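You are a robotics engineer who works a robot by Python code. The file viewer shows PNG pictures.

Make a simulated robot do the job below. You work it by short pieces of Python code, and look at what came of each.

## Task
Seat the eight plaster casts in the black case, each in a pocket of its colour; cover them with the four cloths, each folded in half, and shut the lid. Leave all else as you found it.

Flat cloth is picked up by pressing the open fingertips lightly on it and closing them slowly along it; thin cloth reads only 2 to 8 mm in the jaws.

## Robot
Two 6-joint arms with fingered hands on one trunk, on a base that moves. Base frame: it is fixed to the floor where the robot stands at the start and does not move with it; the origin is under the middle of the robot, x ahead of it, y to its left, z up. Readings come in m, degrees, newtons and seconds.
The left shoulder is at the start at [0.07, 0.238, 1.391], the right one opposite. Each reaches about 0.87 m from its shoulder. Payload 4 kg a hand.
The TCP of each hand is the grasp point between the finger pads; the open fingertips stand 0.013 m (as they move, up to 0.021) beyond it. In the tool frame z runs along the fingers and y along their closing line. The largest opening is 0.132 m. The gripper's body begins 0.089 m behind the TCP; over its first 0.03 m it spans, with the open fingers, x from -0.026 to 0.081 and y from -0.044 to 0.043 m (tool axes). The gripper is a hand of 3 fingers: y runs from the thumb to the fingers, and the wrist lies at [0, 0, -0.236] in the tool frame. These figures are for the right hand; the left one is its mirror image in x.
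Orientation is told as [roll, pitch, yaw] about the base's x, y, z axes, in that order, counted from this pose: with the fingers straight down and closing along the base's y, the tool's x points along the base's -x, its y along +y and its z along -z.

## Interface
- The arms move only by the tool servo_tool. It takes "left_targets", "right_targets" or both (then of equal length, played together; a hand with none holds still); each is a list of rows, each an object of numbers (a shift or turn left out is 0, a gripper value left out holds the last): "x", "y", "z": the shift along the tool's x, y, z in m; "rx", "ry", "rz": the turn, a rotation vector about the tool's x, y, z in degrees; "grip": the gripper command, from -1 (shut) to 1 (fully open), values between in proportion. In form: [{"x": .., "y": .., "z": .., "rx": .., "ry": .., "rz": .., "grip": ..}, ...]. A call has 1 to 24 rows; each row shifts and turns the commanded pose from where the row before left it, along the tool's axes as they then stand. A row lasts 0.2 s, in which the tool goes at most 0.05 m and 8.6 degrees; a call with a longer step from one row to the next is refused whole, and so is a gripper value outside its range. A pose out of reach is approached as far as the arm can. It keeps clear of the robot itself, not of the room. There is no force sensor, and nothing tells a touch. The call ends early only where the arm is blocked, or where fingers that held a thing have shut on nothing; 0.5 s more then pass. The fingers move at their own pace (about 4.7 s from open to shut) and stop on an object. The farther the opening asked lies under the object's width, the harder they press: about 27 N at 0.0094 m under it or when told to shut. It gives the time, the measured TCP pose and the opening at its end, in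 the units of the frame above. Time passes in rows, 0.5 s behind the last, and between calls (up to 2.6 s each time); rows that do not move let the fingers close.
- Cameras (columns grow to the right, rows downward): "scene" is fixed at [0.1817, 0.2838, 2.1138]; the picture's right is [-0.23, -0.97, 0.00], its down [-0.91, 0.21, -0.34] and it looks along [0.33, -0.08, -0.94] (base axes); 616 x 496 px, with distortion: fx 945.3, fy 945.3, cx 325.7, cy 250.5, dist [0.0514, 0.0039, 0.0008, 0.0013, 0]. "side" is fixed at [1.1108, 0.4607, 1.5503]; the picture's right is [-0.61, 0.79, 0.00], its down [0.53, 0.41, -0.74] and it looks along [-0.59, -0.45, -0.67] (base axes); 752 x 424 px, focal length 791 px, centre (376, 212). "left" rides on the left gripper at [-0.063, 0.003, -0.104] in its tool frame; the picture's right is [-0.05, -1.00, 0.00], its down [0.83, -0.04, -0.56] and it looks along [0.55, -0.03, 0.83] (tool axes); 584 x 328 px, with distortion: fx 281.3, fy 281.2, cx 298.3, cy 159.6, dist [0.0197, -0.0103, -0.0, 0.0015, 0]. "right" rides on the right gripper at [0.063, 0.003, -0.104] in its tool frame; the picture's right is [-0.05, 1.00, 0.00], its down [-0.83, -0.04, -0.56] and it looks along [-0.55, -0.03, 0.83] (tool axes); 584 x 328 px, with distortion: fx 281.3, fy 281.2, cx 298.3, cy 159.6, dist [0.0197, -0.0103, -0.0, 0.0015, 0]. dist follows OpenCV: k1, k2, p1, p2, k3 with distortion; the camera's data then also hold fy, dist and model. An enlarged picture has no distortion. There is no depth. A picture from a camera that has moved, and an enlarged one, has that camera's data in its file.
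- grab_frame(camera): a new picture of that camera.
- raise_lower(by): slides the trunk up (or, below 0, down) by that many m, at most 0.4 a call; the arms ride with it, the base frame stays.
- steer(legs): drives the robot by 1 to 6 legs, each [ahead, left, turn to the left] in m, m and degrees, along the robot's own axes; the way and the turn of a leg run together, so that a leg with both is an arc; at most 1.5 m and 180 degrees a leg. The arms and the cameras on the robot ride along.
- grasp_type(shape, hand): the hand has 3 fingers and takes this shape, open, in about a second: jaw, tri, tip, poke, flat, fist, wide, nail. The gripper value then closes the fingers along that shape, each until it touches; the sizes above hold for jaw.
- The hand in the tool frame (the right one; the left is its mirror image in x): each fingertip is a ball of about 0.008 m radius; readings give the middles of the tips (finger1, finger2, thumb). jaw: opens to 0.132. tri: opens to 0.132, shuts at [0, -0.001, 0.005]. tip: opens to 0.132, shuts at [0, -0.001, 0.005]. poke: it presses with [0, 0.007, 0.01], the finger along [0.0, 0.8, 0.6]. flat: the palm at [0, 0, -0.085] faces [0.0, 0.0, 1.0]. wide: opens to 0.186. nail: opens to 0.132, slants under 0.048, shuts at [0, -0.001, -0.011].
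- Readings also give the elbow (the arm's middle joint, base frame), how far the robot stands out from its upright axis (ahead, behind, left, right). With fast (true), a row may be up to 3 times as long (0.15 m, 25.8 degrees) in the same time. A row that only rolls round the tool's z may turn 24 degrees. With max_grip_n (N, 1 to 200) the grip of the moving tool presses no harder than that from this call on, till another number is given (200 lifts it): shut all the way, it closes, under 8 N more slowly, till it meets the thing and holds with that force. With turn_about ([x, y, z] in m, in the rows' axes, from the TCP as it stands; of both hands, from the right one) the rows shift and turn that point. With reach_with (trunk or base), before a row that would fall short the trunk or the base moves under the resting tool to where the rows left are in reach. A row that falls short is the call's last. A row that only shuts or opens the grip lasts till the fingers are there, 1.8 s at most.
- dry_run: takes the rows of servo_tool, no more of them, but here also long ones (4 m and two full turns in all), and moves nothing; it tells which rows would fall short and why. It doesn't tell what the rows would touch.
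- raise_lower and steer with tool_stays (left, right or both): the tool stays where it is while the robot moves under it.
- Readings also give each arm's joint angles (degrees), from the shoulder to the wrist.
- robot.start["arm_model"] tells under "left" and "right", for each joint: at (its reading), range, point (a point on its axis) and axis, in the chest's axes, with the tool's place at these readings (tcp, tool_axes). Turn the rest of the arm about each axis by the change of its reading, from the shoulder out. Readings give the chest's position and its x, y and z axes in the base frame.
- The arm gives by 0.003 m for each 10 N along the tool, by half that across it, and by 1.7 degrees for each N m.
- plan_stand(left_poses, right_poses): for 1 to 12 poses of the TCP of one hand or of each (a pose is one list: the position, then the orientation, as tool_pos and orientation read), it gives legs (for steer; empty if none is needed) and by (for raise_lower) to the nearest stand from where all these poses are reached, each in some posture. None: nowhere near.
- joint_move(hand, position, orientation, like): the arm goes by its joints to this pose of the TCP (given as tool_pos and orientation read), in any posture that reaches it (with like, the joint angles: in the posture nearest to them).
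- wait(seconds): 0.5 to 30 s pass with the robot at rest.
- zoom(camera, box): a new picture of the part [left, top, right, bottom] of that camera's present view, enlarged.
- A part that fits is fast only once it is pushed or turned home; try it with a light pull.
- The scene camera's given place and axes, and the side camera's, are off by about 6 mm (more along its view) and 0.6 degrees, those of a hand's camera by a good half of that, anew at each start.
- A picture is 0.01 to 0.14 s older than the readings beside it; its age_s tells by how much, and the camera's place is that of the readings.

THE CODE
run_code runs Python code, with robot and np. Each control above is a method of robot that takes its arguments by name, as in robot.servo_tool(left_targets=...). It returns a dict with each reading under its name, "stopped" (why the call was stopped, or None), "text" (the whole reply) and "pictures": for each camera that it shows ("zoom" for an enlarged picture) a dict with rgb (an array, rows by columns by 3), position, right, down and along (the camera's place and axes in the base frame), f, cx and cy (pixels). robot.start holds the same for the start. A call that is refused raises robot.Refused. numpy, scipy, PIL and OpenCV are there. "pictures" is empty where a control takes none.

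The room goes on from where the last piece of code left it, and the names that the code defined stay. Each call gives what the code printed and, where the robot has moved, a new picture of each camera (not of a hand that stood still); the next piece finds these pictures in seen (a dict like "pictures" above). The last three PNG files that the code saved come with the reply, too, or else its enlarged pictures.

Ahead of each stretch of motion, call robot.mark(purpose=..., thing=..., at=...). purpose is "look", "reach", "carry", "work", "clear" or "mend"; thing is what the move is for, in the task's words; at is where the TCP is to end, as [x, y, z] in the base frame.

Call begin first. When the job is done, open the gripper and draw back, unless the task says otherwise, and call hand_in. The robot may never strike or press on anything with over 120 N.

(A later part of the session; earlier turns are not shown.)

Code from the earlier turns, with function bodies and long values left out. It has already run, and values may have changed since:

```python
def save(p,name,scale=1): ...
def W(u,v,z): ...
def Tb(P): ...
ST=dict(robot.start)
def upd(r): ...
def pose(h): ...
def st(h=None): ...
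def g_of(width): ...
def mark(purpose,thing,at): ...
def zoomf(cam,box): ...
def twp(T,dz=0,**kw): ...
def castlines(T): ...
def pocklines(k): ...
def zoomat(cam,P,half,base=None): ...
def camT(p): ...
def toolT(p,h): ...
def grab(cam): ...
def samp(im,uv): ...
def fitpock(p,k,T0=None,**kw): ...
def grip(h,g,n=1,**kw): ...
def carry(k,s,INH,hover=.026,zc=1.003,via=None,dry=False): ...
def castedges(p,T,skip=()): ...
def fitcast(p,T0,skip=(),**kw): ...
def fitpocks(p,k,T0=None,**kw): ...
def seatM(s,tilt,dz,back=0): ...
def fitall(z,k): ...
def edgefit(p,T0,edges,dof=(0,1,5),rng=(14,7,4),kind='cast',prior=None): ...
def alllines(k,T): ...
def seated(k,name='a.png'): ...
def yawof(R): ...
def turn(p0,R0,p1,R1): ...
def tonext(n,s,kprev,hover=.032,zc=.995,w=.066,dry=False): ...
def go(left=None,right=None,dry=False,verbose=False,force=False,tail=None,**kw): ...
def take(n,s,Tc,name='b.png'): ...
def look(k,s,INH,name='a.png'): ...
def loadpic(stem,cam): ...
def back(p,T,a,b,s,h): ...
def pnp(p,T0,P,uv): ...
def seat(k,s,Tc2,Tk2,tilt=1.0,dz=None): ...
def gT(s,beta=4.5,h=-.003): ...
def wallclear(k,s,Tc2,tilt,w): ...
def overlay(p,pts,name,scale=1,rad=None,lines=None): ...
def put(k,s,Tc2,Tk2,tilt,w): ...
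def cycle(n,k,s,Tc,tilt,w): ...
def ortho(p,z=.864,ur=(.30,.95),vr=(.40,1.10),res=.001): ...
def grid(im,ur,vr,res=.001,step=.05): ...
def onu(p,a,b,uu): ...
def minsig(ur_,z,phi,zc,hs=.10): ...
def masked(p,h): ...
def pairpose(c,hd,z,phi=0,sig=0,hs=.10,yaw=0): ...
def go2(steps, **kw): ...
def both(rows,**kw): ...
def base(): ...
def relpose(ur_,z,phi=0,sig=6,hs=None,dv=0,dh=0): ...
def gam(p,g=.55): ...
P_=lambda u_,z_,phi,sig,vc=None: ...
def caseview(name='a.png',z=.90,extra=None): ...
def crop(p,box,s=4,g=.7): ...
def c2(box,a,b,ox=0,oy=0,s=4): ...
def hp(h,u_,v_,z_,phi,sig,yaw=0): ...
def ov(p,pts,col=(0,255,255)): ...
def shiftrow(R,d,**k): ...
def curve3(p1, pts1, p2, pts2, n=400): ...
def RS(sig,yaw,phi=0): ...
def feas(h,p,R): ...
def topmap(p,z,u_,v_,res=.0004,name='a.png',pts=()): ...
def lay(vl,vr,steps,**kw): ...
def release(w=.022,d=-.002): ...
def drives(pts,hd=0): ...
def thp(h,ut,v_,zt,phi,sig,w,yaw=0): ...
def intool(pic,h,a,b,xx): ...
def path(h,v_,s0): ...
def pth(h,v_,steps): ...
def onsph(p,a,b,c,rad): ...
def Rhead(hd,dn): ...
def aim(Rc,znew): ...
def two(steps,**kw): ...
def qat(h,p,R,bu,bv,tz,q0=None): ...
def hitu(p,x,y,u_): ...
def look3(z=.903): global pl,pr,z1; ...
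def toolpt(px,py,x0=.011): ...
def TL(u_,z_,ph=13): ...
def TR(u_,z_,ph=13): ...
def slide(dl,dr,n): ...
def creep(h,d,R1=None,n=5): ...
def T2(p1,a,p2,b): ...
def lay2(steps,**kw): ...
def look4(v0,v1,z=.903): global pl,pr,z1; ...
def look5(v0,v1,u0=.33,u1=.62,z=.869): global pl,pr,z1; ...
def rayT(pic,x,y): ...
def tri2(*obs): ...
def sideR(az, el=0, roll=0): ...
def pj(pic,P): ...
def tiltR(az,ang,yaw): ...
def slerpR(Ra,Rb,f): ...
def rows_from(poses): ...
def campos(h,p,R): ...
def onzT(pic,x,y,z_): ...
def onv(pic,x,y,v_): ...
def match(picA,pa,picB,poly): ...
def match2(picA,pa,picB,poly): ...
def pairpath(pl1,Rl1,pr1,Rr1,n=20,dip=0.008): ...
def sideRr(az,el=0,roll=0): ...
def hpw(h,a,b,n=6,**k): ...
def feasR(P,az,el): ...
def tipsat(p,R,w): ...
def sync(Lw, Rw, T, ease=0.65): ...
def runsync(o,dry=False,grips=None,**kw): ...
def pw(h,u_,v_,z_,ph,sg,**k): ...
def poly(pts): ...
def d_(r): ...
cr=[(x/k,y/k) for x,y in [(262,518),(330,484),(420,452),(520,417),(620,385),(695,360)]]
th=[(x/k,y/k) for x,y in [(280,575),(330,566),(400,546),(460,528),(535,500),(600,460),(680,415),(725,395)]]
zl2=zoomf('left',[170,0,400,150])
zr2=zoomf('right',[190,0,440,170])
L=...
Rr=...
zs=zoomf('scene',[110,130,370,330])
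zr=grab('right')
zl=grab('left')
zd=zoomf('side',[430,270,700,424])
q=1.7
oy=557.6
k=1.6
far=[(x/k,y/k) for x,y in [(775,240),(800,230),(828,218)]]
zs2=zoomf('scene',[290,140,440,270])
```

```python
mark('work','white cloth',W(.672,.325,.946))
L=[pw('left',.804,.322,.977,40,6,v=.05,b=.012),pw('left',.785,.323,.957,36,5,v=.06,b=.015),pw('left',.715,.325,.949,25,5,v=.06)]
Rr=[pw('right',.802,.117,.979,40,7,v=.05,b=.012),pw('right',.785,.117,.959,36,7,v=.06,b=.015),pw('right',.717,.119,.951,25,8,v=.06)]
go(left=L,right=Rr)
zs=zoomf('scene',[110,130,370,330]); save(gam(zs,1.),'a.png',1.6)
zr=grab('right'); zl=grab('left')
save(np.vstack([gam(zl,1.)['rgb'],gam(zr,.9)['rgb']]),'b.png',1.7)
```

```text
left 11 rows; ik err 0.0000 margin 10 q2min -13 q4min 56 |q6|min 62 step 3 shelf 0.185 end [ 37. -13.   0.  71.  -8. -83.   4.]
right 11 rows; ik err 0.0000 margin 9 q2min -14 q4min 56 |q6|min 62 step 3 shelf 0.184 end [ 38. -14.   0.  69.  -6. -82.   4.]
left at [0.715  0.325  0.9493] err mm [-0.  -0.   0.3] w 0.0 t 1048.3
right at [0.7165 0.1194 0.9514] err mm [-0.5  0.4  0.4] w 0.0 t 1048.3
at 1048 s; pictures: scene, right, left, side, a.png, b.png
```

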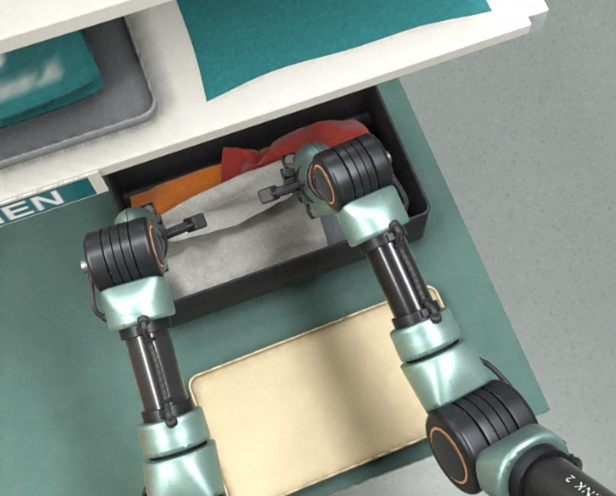

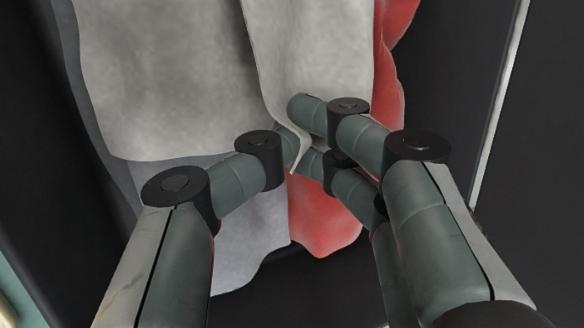

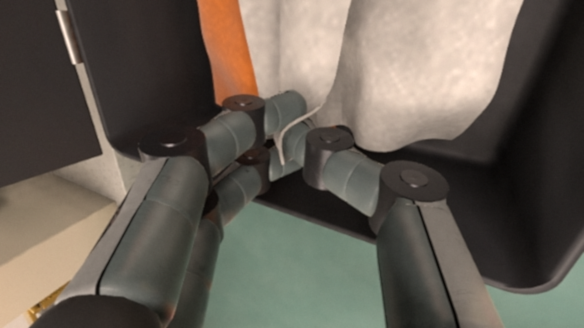

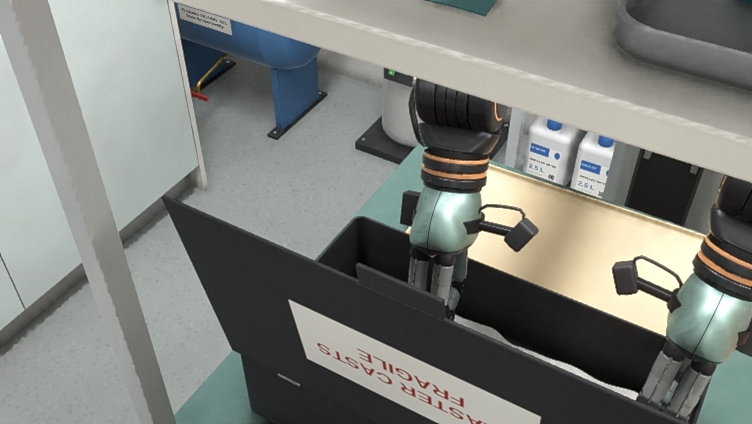

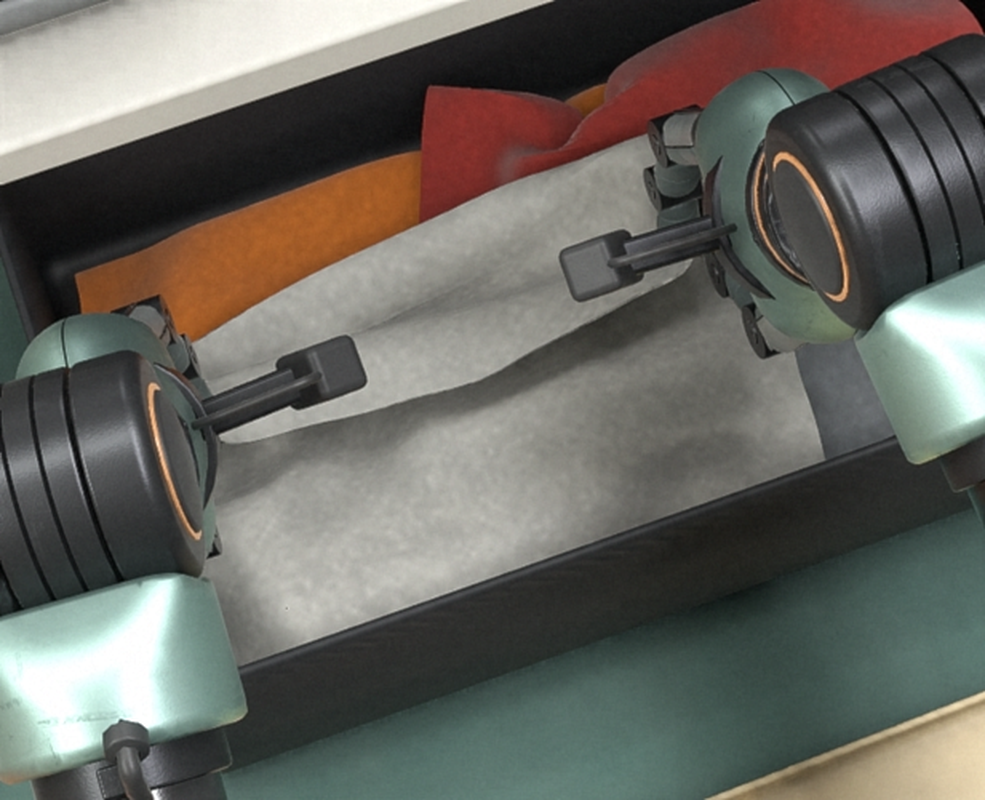

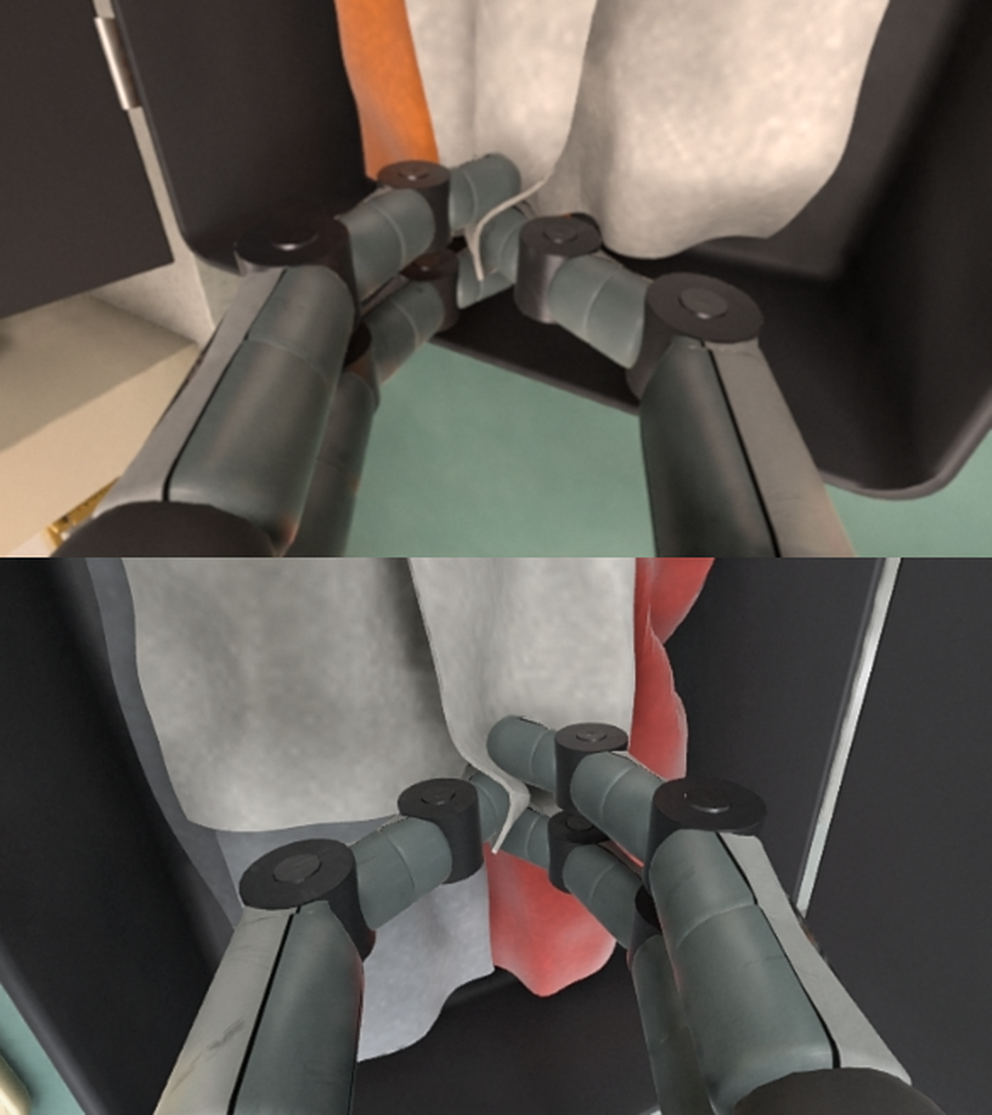

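```python
k=1.6;q=1.7;oy=557.6
print('fold',[onzT(zs,x/k,y/k,.92).round(3).tolist()[:2] for x,y in [(195,340),(300,277),(420,222),(540,170),(645,135)]])
print('L',[onzT(zl,x/q,y/q,.91).round(3).tolist()[:2] for x,y in [(405,3),(438,160)]],'R',[onzT(zr,x/q,(y-oy)/q,.92).round(3).tolist()[:2] for x,y in [(636,562),(632,725)]])
print('low hem L',[onzT(zl,x/q,y/q,.89).round(3).tolist()[:2] for x,y in [(888,3),(838,170),(770,237)]],'R',[onzT(zr,x/q,(y-oy)/q,.9).round(3).tolist()[:2] for x,y in [(123,562),(140,680),(187,820)]])
L=[pw('left',.683,.326,.945,14,4,v=.05)]
Rr=[pw('right',.678,.12,.946,13,6,v=.05)]
go(left=L,right=Rr)
zs=zoomf('scene',[110,130,370,330]); save(gam(zs,1.),'a.png',1.6)
zr=grab('right'); zl=grab('left')
save(np.vstack([gam(zl,1.)['rgb'],gam(zr,.9)['rgb']]),'b.png',1.7)
```

```text
fold [[0.756, 0.306], [0.766, 0.264], [0.771, 0.216], [0.775, 0.169], [0.775, 0.128]]
L [[0.771, 0.271], [0.76, 0.32]] R [[0.776, 0.173], [0.779, 0.122]]
low hem L [[0.641, 0.266], [0.638, 0.307], [0.649, 0.331]] R [[0.64, 0.177], [0.634, 0.15], [0.633, 0.11]]
left 5 rows; ik err 0.0000 margin 10 q2min -13 q4min 68 |q6|min 85 step 3 shelf 0.181 end [ 40. -13.   0.  68.  -8. -94.   5.]
right 5 rows; ik err 0.0000 margin 8 q2min -15 q4min 67 |q6|min 84 step 3 shelf 0.180 end [ 40. -15.   0.  67.  -8. -95.   6.]
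left at [0.6836 0.3259 0.9447] err mm [ 0.6 -0.1 -0.3] w 0.0 t 1049.7
right at [0.6788 0.1203 0.9462] err mm [0.8 0.3 0.2] w 0.0 t 1049.7
at 1050 s; pictures: scene, right, left, side, a.png, b.png
```

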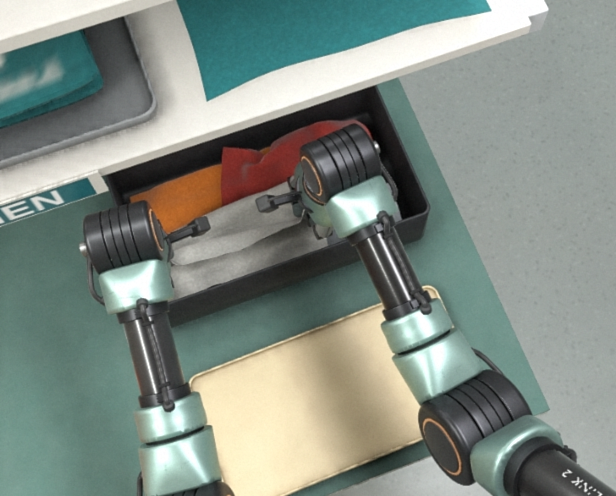

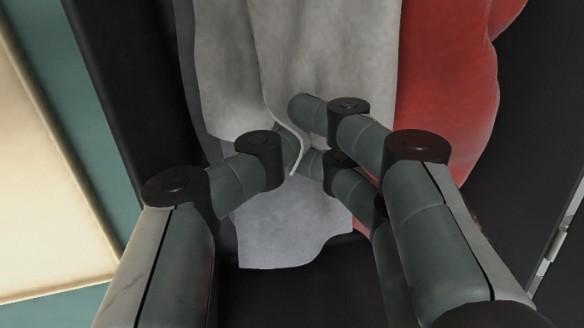

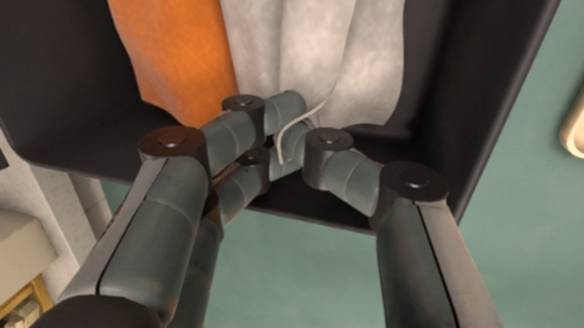

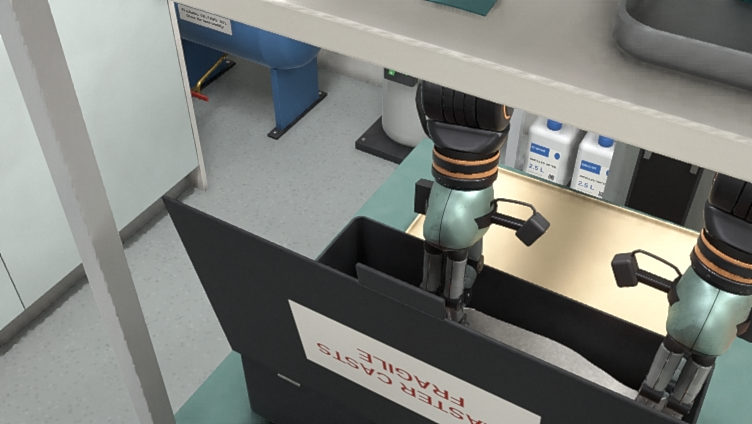

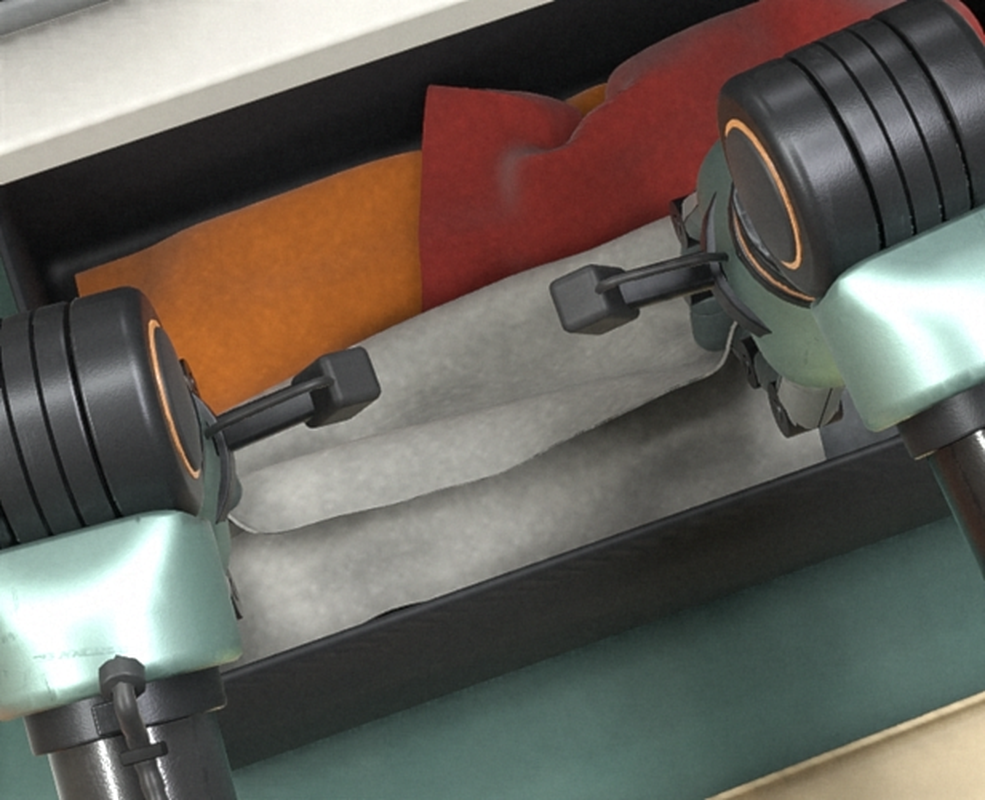

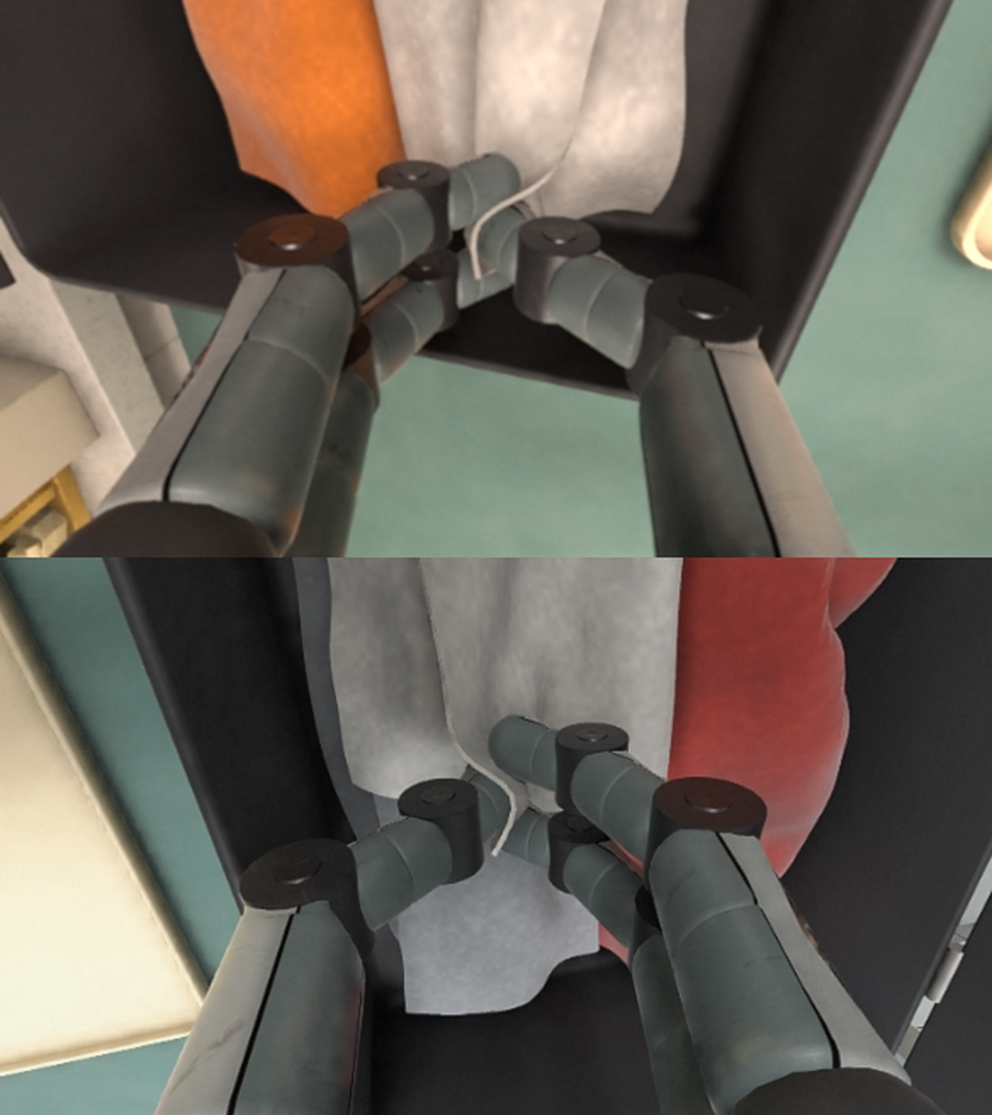

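```python
import inspect
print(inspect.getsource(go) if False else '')
for h in ('left','right'):
    p,R=pose(h); print(h,Tb(p).round(4))
zs=zoomf('scene',[110,130,370,330]); save(zs,'a.png',1.6)
zl=grab('left'); zr=grab('right')
save(zl,'b.png',1.6); save(zr,'c.png',1.6)
st()
```

```text
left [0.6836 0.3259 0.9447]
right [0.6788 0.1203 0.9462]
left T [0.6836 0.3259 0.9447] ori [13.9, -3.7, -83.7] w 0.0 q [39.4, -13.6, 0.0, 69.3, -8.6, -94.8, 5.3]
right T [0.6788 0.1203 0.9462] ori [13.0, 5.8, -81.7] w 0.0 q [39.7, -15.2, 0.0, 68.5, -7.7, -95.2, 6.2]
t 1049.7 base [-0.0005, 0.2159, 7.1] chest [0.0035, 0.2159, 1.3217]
at 1050 s; pictures: a.png, b.png, c.png
```

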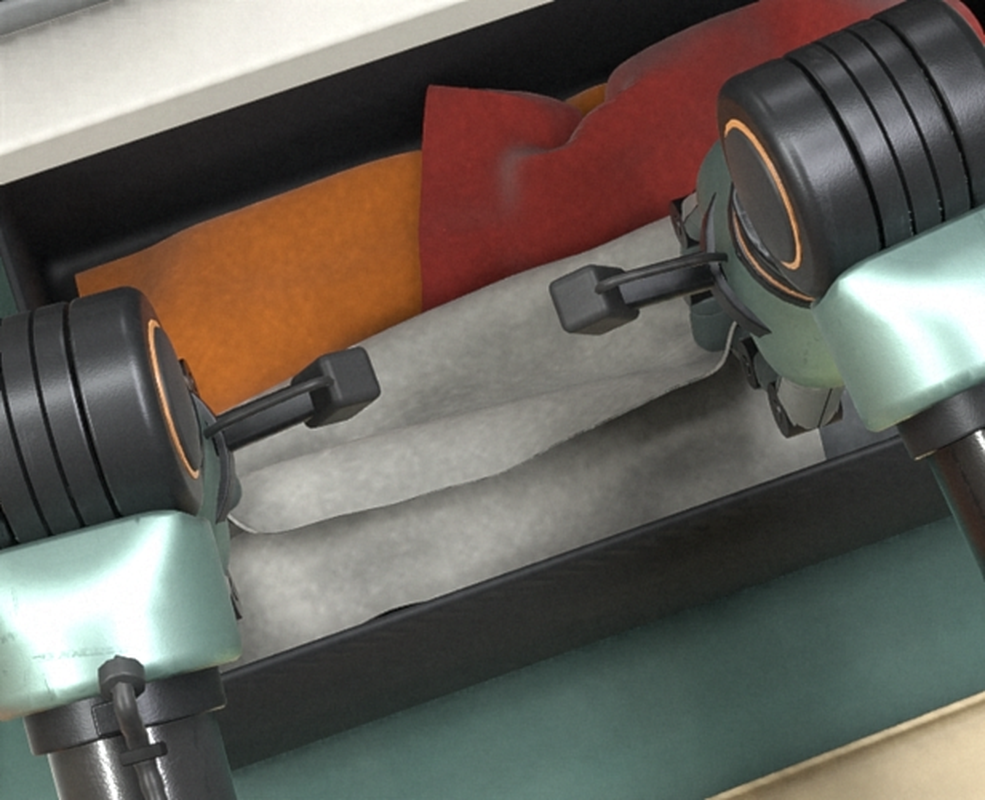

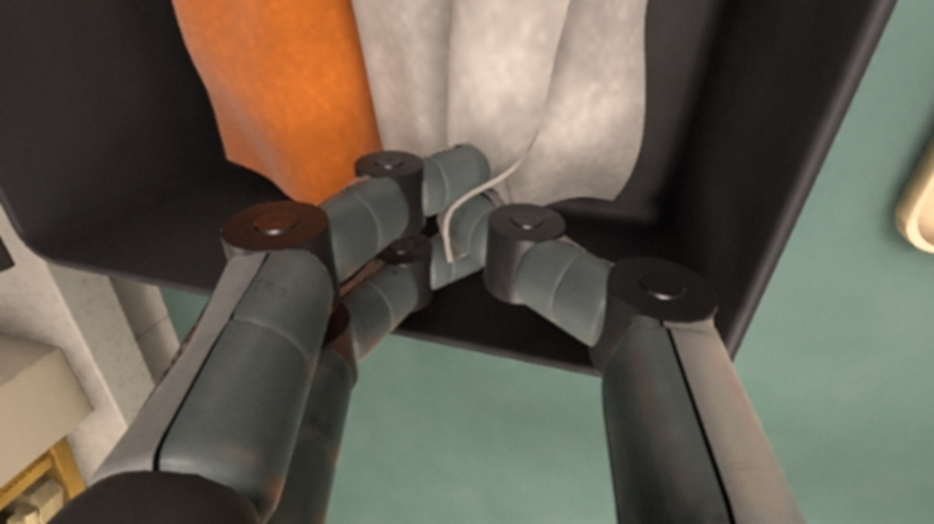

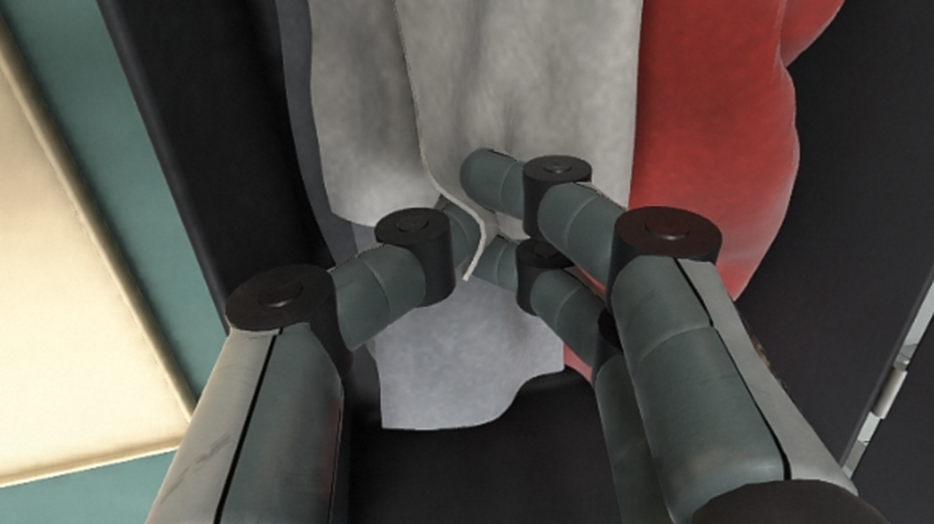

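```python
for nm,(x,y),z in [('foldL',(240,403),0.92),('foldM',(424,312),0.92),('foldR',(668,216),0.92),('hemTopL',(262,532),0.945),('hemTopM',(500,470),0.945),('hemTopR',(715,376),0.945),('low hem',(400,609),0.905)]:
    print(nm,np.round(onzT(zs,x/1.6,y/1.6,z),4))
for nm,(x,y),z in [('fold',(378,140),0.915),('fold',(352,5),0.915),('lowhem',(645,100),0.905),('lowhem',(620,195),0.905),('tophem',(545,100),0.945)]:
    print('L',nm,np.round(onzT(zl,x/1.6,y/1.6,z),4))
for nm,(x,y),z in [('fold',(630,190),0.92),('fold',(640,5),0.92),('lowhem',(312,100),0.91),('lowhem',(330,210),0.91),('tophem',(412,80),0.945)]:
    print('R',nm,np.round(onzT(zr,x/1.6,y/1.6,z),4))
```

```text
foldL [0.7272 0.2987 0.92  ]
foldM [0.737  0.2261 0.92  ]
foldR [0.741  0.1312 0.92  ]
hemTopL [0.6682 0.3052 0.945 ]
hemTopM [0.6603 0.2211 0.945 ]
hemTopR [0.6665 0.1394 0.945 ]
low hem [0.6387 0.2699 0.905 ]
L fold [0.7251 0.3139 0.915 ]
L fold [0.7306 0.2743 0.915 ]
L lowhem [0.6419 0.295  0.905 ]
L lowhem [0.643  0.3259 0.905 ]
L tophem [0.6683 0.2901 0.945 ]
R fold [0.7387 0.1123 0.92  ]
R fold [0.7354 0.1706 0.92  ]
R lowhem [0.6361 0.1508 0.91  ]
R lowhem [0.6341 0.1155 0.91  ]
R tophem [0.6641 0.1579 0.945 ]
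at 1050 s; pictures: none, as the robot has not moved
```

```python
mark('work','white cloth: fold in half',W(0.671,0.326,0.944))
L=[pw('left',0.673,0.326,0.944,12,5,v=.04)]
Rr=[pw('right',0.668,0.120,0.945,11,7,v=.04)]
go(left=L,right=Rr,verbose=True)
st()
zs=zoomf('scene',[110,130,370,330]); save(zs,'a.png',1.6)
zl=grab('left'); zr=grab('right')
save(zl,'b.png',1.6); save(zr,'c.png',1.6)
```

```text
[0.678 0.326 0.944] [ 40. -13.   0.  69.  -7. -95.   5.] 0.0 0.181
[0.673 0.326 0.944] [ 39. -13.   0.  69.  -6. -97.   5.] 0.0 0.181
left 2 rows; ik err 0.0000 margin 10 q2min -13 q4min 69 |q6|min 95 step 1 shelf 0.181 end [ 39. -13.   0.  69.  -6. -97.   5.]
[0.673 0.12  0.946] [ 40. -15.   0.  68.  -7. -96.   6.] 0.0 0.18
[0.668 0.12  0.945] [ 40. -15.   0.  68.  -6. -97.   6.] 0.0 0.18
right 2 rows; ik err 0.0000 margin 8 q2min -15 q4min 68 |q6|min 96 step 1 shelf 0.180 end [ 40. -15.   0.  68.  -6. -97.   6.]
left at [0.673  0.3256 0.9443] err mm [ 0.  -0.4  0.3] w 0.0 t 1051.1
right at [0.6679 0.1195 0.9452] err mm [-0.1 -0.5  0.2] w 0.0 t 1051.1
left T [0.673  0.3256 0.9443] ori [12.0, -4.8, -83.6] w 0.0 q [38.7, -13.3, 0.0, 70.7, -7.2, -97.3, 5.4]
right T [0.6679 0.1195 0.9452] ori [11.0, 6.7, -81.3] w 0.0 q [39.0, -14.8, 0.0, 69.9, -6.3, -97.8, 5.7]
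t 1051.1 base [-0.0005, 0.2159, 7.1] chest [0.0036, 0.2159, 1.3217]
at 1051 s; pictures: scene, right, left, side, a.png, b.png, c.png
```

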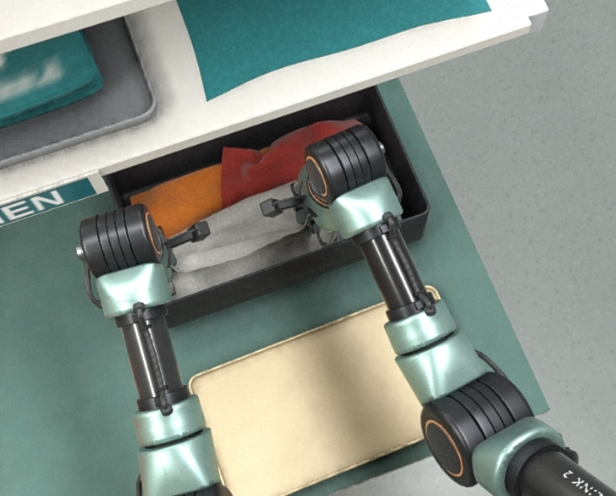

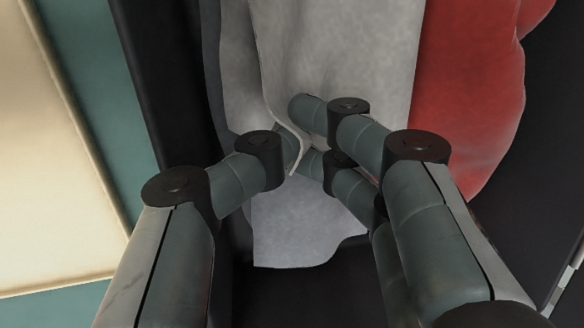

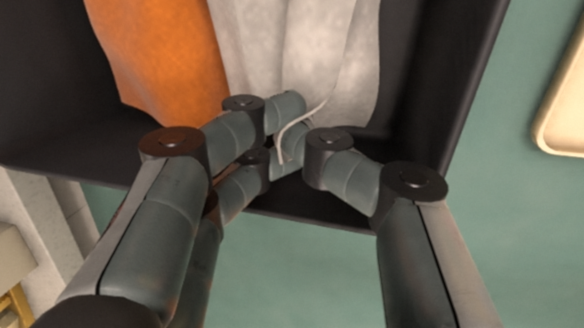

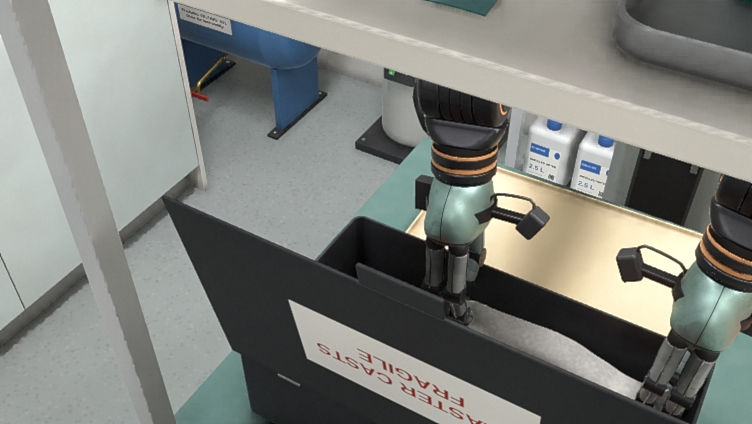

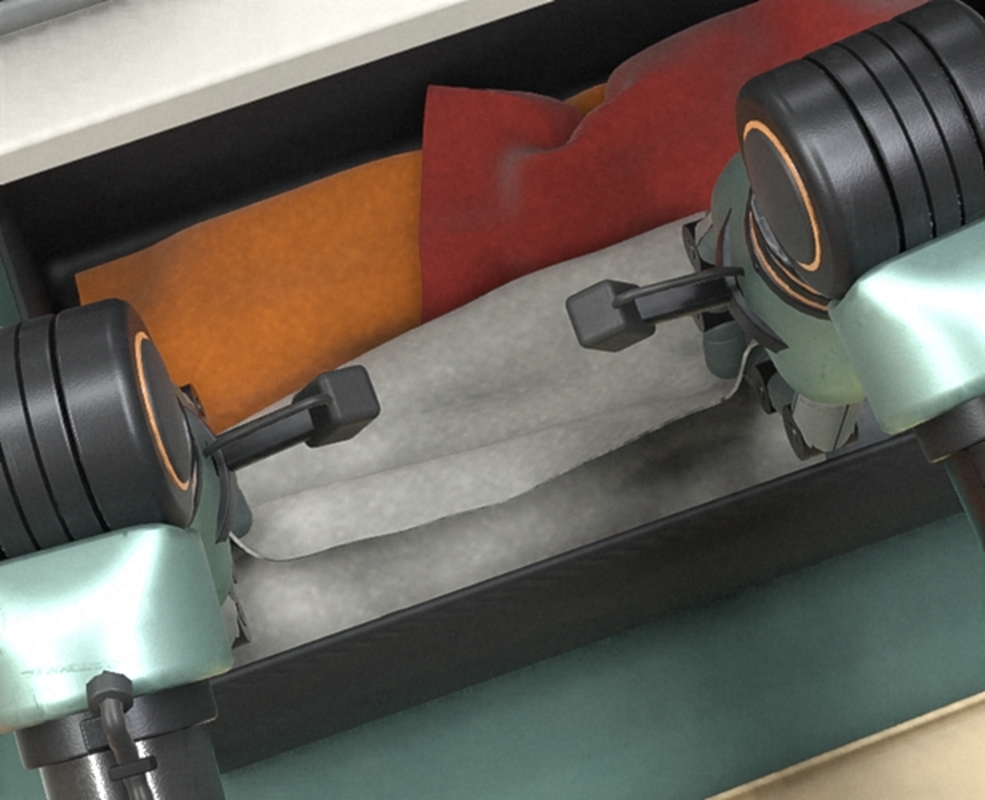

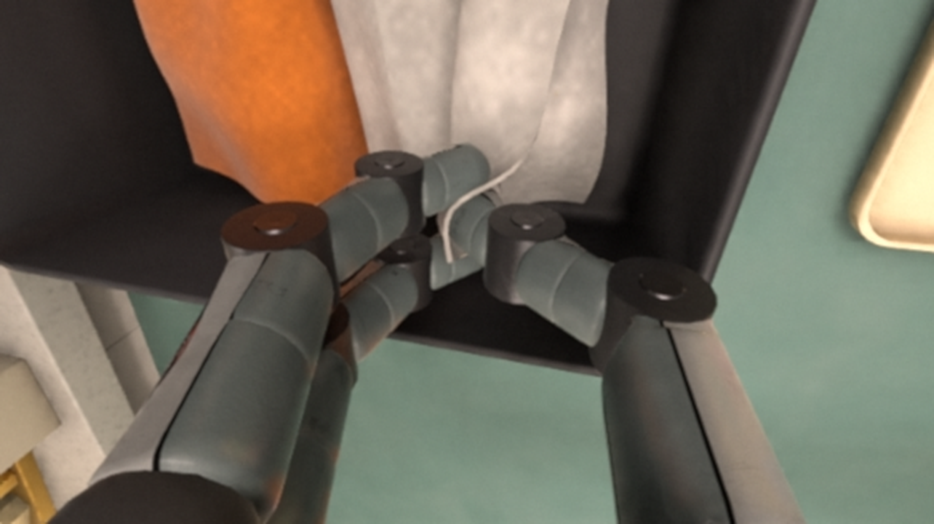

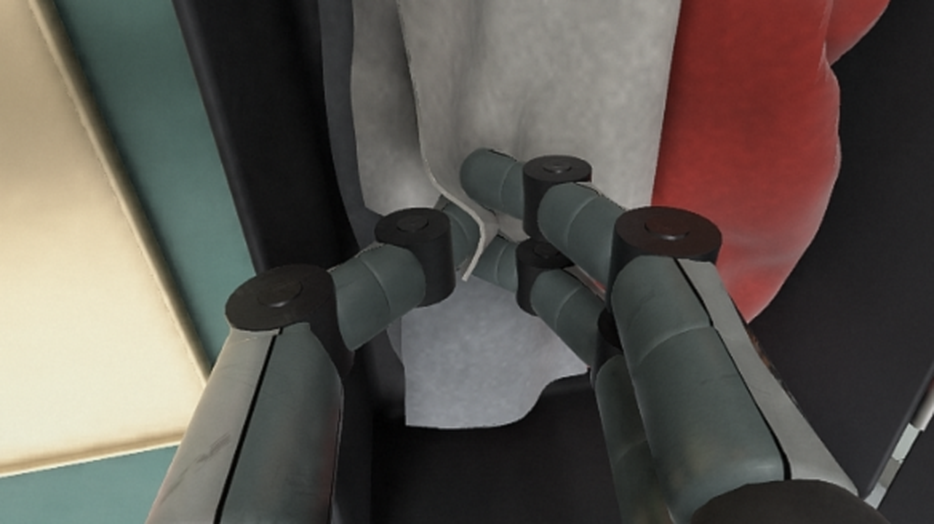

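```python
mark('clear','white cloth',W(0.668,0.326,1.02))
g=g_of(0.018)
# check the way up first
L=[pw('left',0.671,0.327,0.957,11,5,v=.06,b=.01),pw('left',0.667,0.328,0.985,10,7,v=.12,b=.01),pw('left',0.667,0.328,1.02,10,9,v=.16,g=g_of(.03))]
Rr=[pw('right',0.666,0.119,0.958,10,7,v=.06,b=.01),pw('right',0.663,0.118,0.985,10,9,v=.12,b=.01),pw('right',0.663,0.118,1.02,10,11,v=.16,g=g_of(.03))]
go(left=L,right=Rr,dry=True,verbose=True)
```

```text
[0.672 0.327 0.953] [ 40. -13.   0.  70.  -6. -99.   5.] 0.0 0.171
[0.67  0.327 0.967] [  41.  -12.    0.   71.   -5. -101.    5.] 0.0 0.157
[0.667 0.328 0.987] [  42.  -12.    0.   73.   -3. -105.    6.] 0.0 0.137
[0.667 0.328 1.01 ] [  44.  -11.    0.   74.   -1. -108.    6.] 0.0 0.115
[0.667 0.328 1.02 ] [  45.  -11.    0.   75.   -0. -109.    6.] 0.0 0.105
left 5 rows; ik err 0.0000 margin 6 q2min -13 q4min 70 |q6|min 99 step 3 shelf 0.105 end [  45.  -11.    0.   75.   -0. -109.    6.]
[0.667 0.119 0.954] [ 40. -15.   0.  69.  -6. -99.   6.] 0.0 0.17
[0.665 0.119 0.967] [  41.  -15.    0.   70.   -5. -101.    6.] 0.0 0.157
[0.663 0.118 0.987] [  42.  -14.    0.   73.   -3. -104.    6.] 0.0 0.138
[0.663 0.118 1.01 ] [  43.  -14.    0.   74.   -1. -107.    7.] 0.0 0.116
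[0.663 0.118 1.02 ] [  44.  -13.    0.   75.   -0. -108.    7.] 0.0 0.106
right 5 rows; ik err 0.0000 margin 7 q2min -15 q4min 69 |q6|min 99 step 3 shelf 0.106 end [  44.  -13.    0.   75.   -0. -108.    7.]
every row is in reach
left fingertips at the last pose, as now bent (base frame): [[0.626, 0.397, 1.017], [0.621, 0.42, 1.014], [0.62, 0.409, 1.018]]
right fingertips at the last pose, as now bent (base frame): [[0.645, 0.213, 1.017], [0.646, 0.189, 1.013], [0.639, 0.2, 1.016]]
at 1051 s; pictures: scene, side
```

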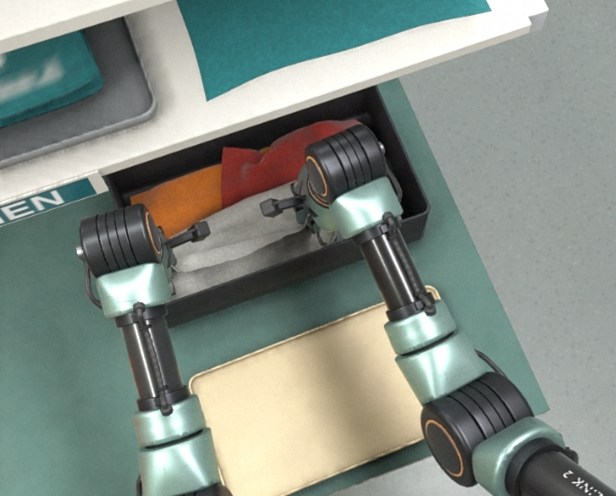

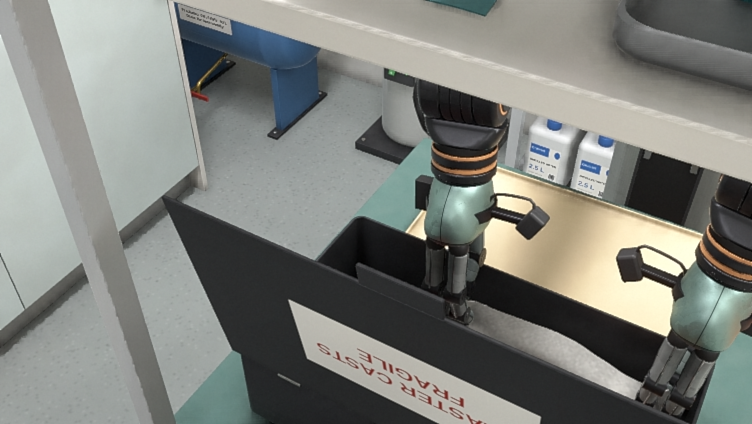

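```python
r=upd(robot.servo_tool(left_targets=[{'grip':g}],right_targets=[{'grip':g}]))
print(r['stopped'],ST['left_gripper_width'],ST['right_gripper_width'])
go(left=L,right=Rr)
st()
zs=zoomf('scene',[90,90,440,350]); save(zs,'a.png',1.6)
zl=grab('left'); zr=grab('right')
save(zl,'b.png',1.6); save(zr,'c.png',1.6)
```

```text
None 0.0196 0.0189
left 5 rows; ik err 0.0000 margin 6 q2min -13 q4min 70 |q6|min 99 step 3 shelf 0.105 end [  45.  -11.    0.   75.   -0. -109.    6.]
right 5 rows; ik err 0.0000 margin 7 q2min -15 q4min 69 |q6|min 99 step 3 shelf 0.106 end [  44.  -13.    0.   75.   -0. -108.    7.]
left at [0.6663 0.3285 1.0199] err mm [-0.7  0.5 -0.1] w 0.0303 t 1053.8
right at [0.6629 0.1181 1.0197] err mm [-0.1  0.1 -0.3] w 0.03 t 1053.8
left T [0.6663 0.3285 1.0199] ori [9.9, -9.0, -84.5] w 0.0303 q [44.1, -11.4, 0.0, 76.3, -0.4, -109.9, 6.2]
right T [0.6629 0.1181 1.0197] ori [10.2, 10.7, -80.9] w 0.03 q [43.6, -13.5, 0.0, 76.4, -0.5, -109.1, 7.1]
t 1053.8 base [-0.0005, 0.2159, 7.1] chest [0.0034, 0.216, 1.3217]
at 1054 s; pictures: scene, right, left, side, a.png, b.png, c.png
```

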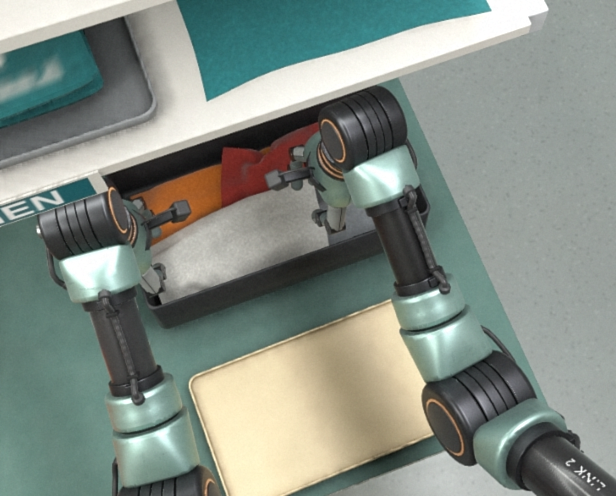

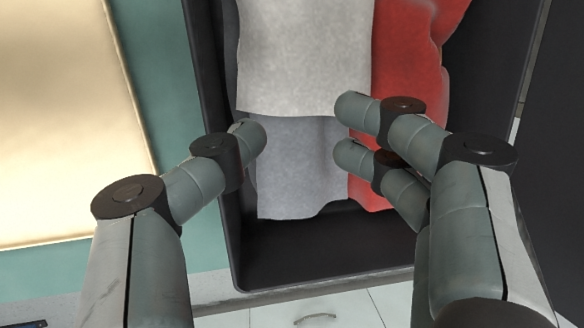

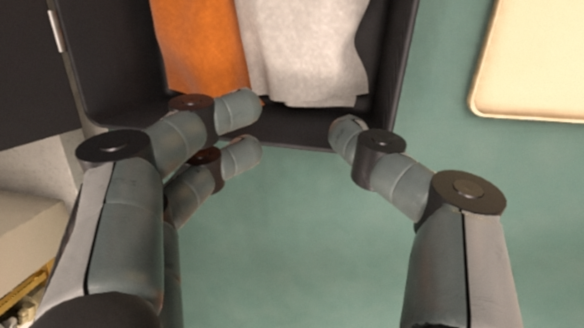

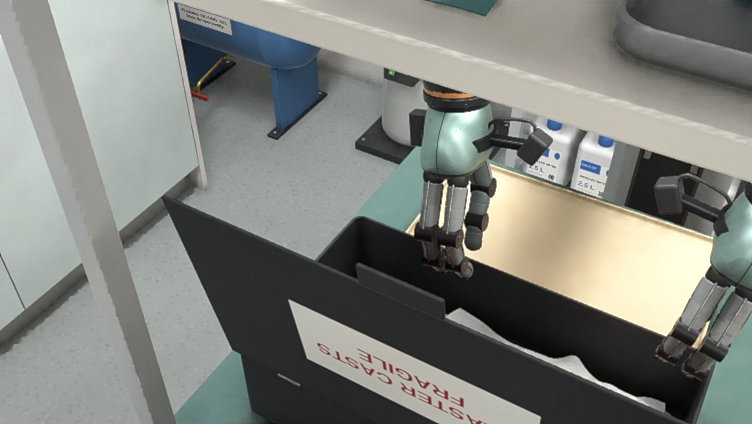

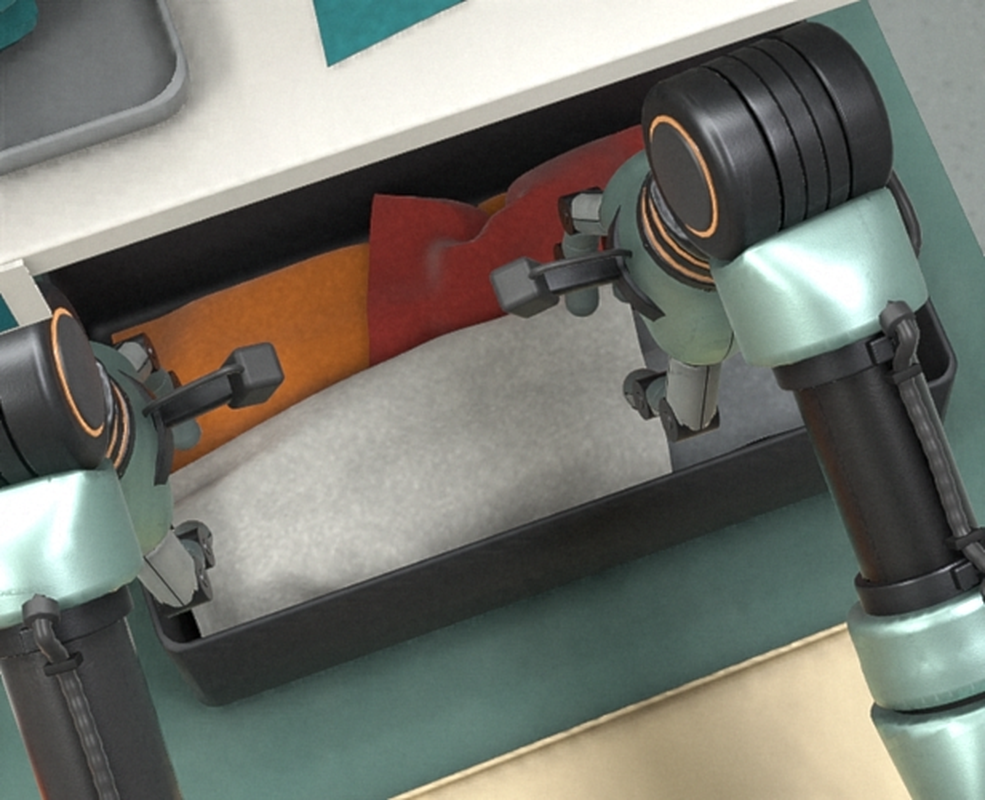

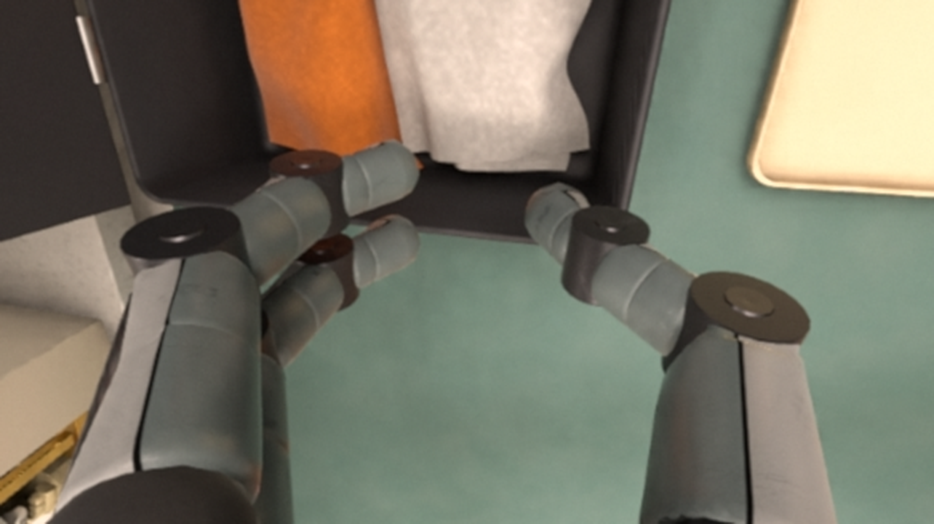

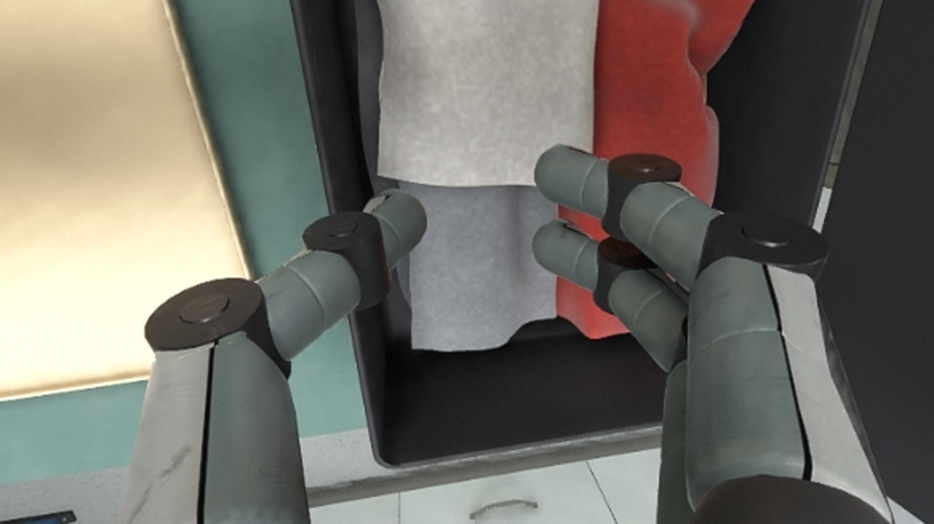

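```python
a=zoomf('left',[150,0,430,160]); save(gam(a,0.7) if False else a,'a.png',1.6)
b=zoomf('right',[200,0,480,240]); save(b,'b.png',1.6)
c=zoomf('side',[400,260,720,424]); save(c,'c.png',1.4)
for nm,(x,y),z in [('top corner',(590,148),0.915),('low corner',(568,170),0.90),('fold end',(415,152),0.905),('fold',(378,5),0.915),('hem mid',(567,60),0.915)]:
    print('L',nm,np.round(onzT(zl,x/1.6,y/1.6,z),4))
for nm,(x,y),z in [('corner',(378,175),0.915),('fold',(595,140),0.915),('fold',(598,5),0.915),('hem',(380,5),0.915),('grey top corner',(412,348),0.905),('grey fold end',(556,318),0.905)]:
    print('R',nm,np.round(onzT(zr,x/1.6,y/1.6,z),4))
```

```text
L top corner [0.6293 0.3241 0.915 ]
L low corner [0.6374 0.339  0.9   ]
L fold end [0.7178 0.3349 0.905 ]
L fold [0.731  0.2681 0.915 ]
L hem mid [0.6448 0.2866 0.915 ]
R corner [0.6289 0.1107 0.915 ]
R fold [0.7392 0.1193 0.915 ]
R fold [0.7373 0.18   0.915 ]
R hem [0.6395 0.1832 0.915 ]
R grey top corner [0.6341 0.0027 0.905 ]
R grey fold end [0.7239 0.0107 0.905 ]
at 1054 s; pictures: a.png, b.png, c.png
```

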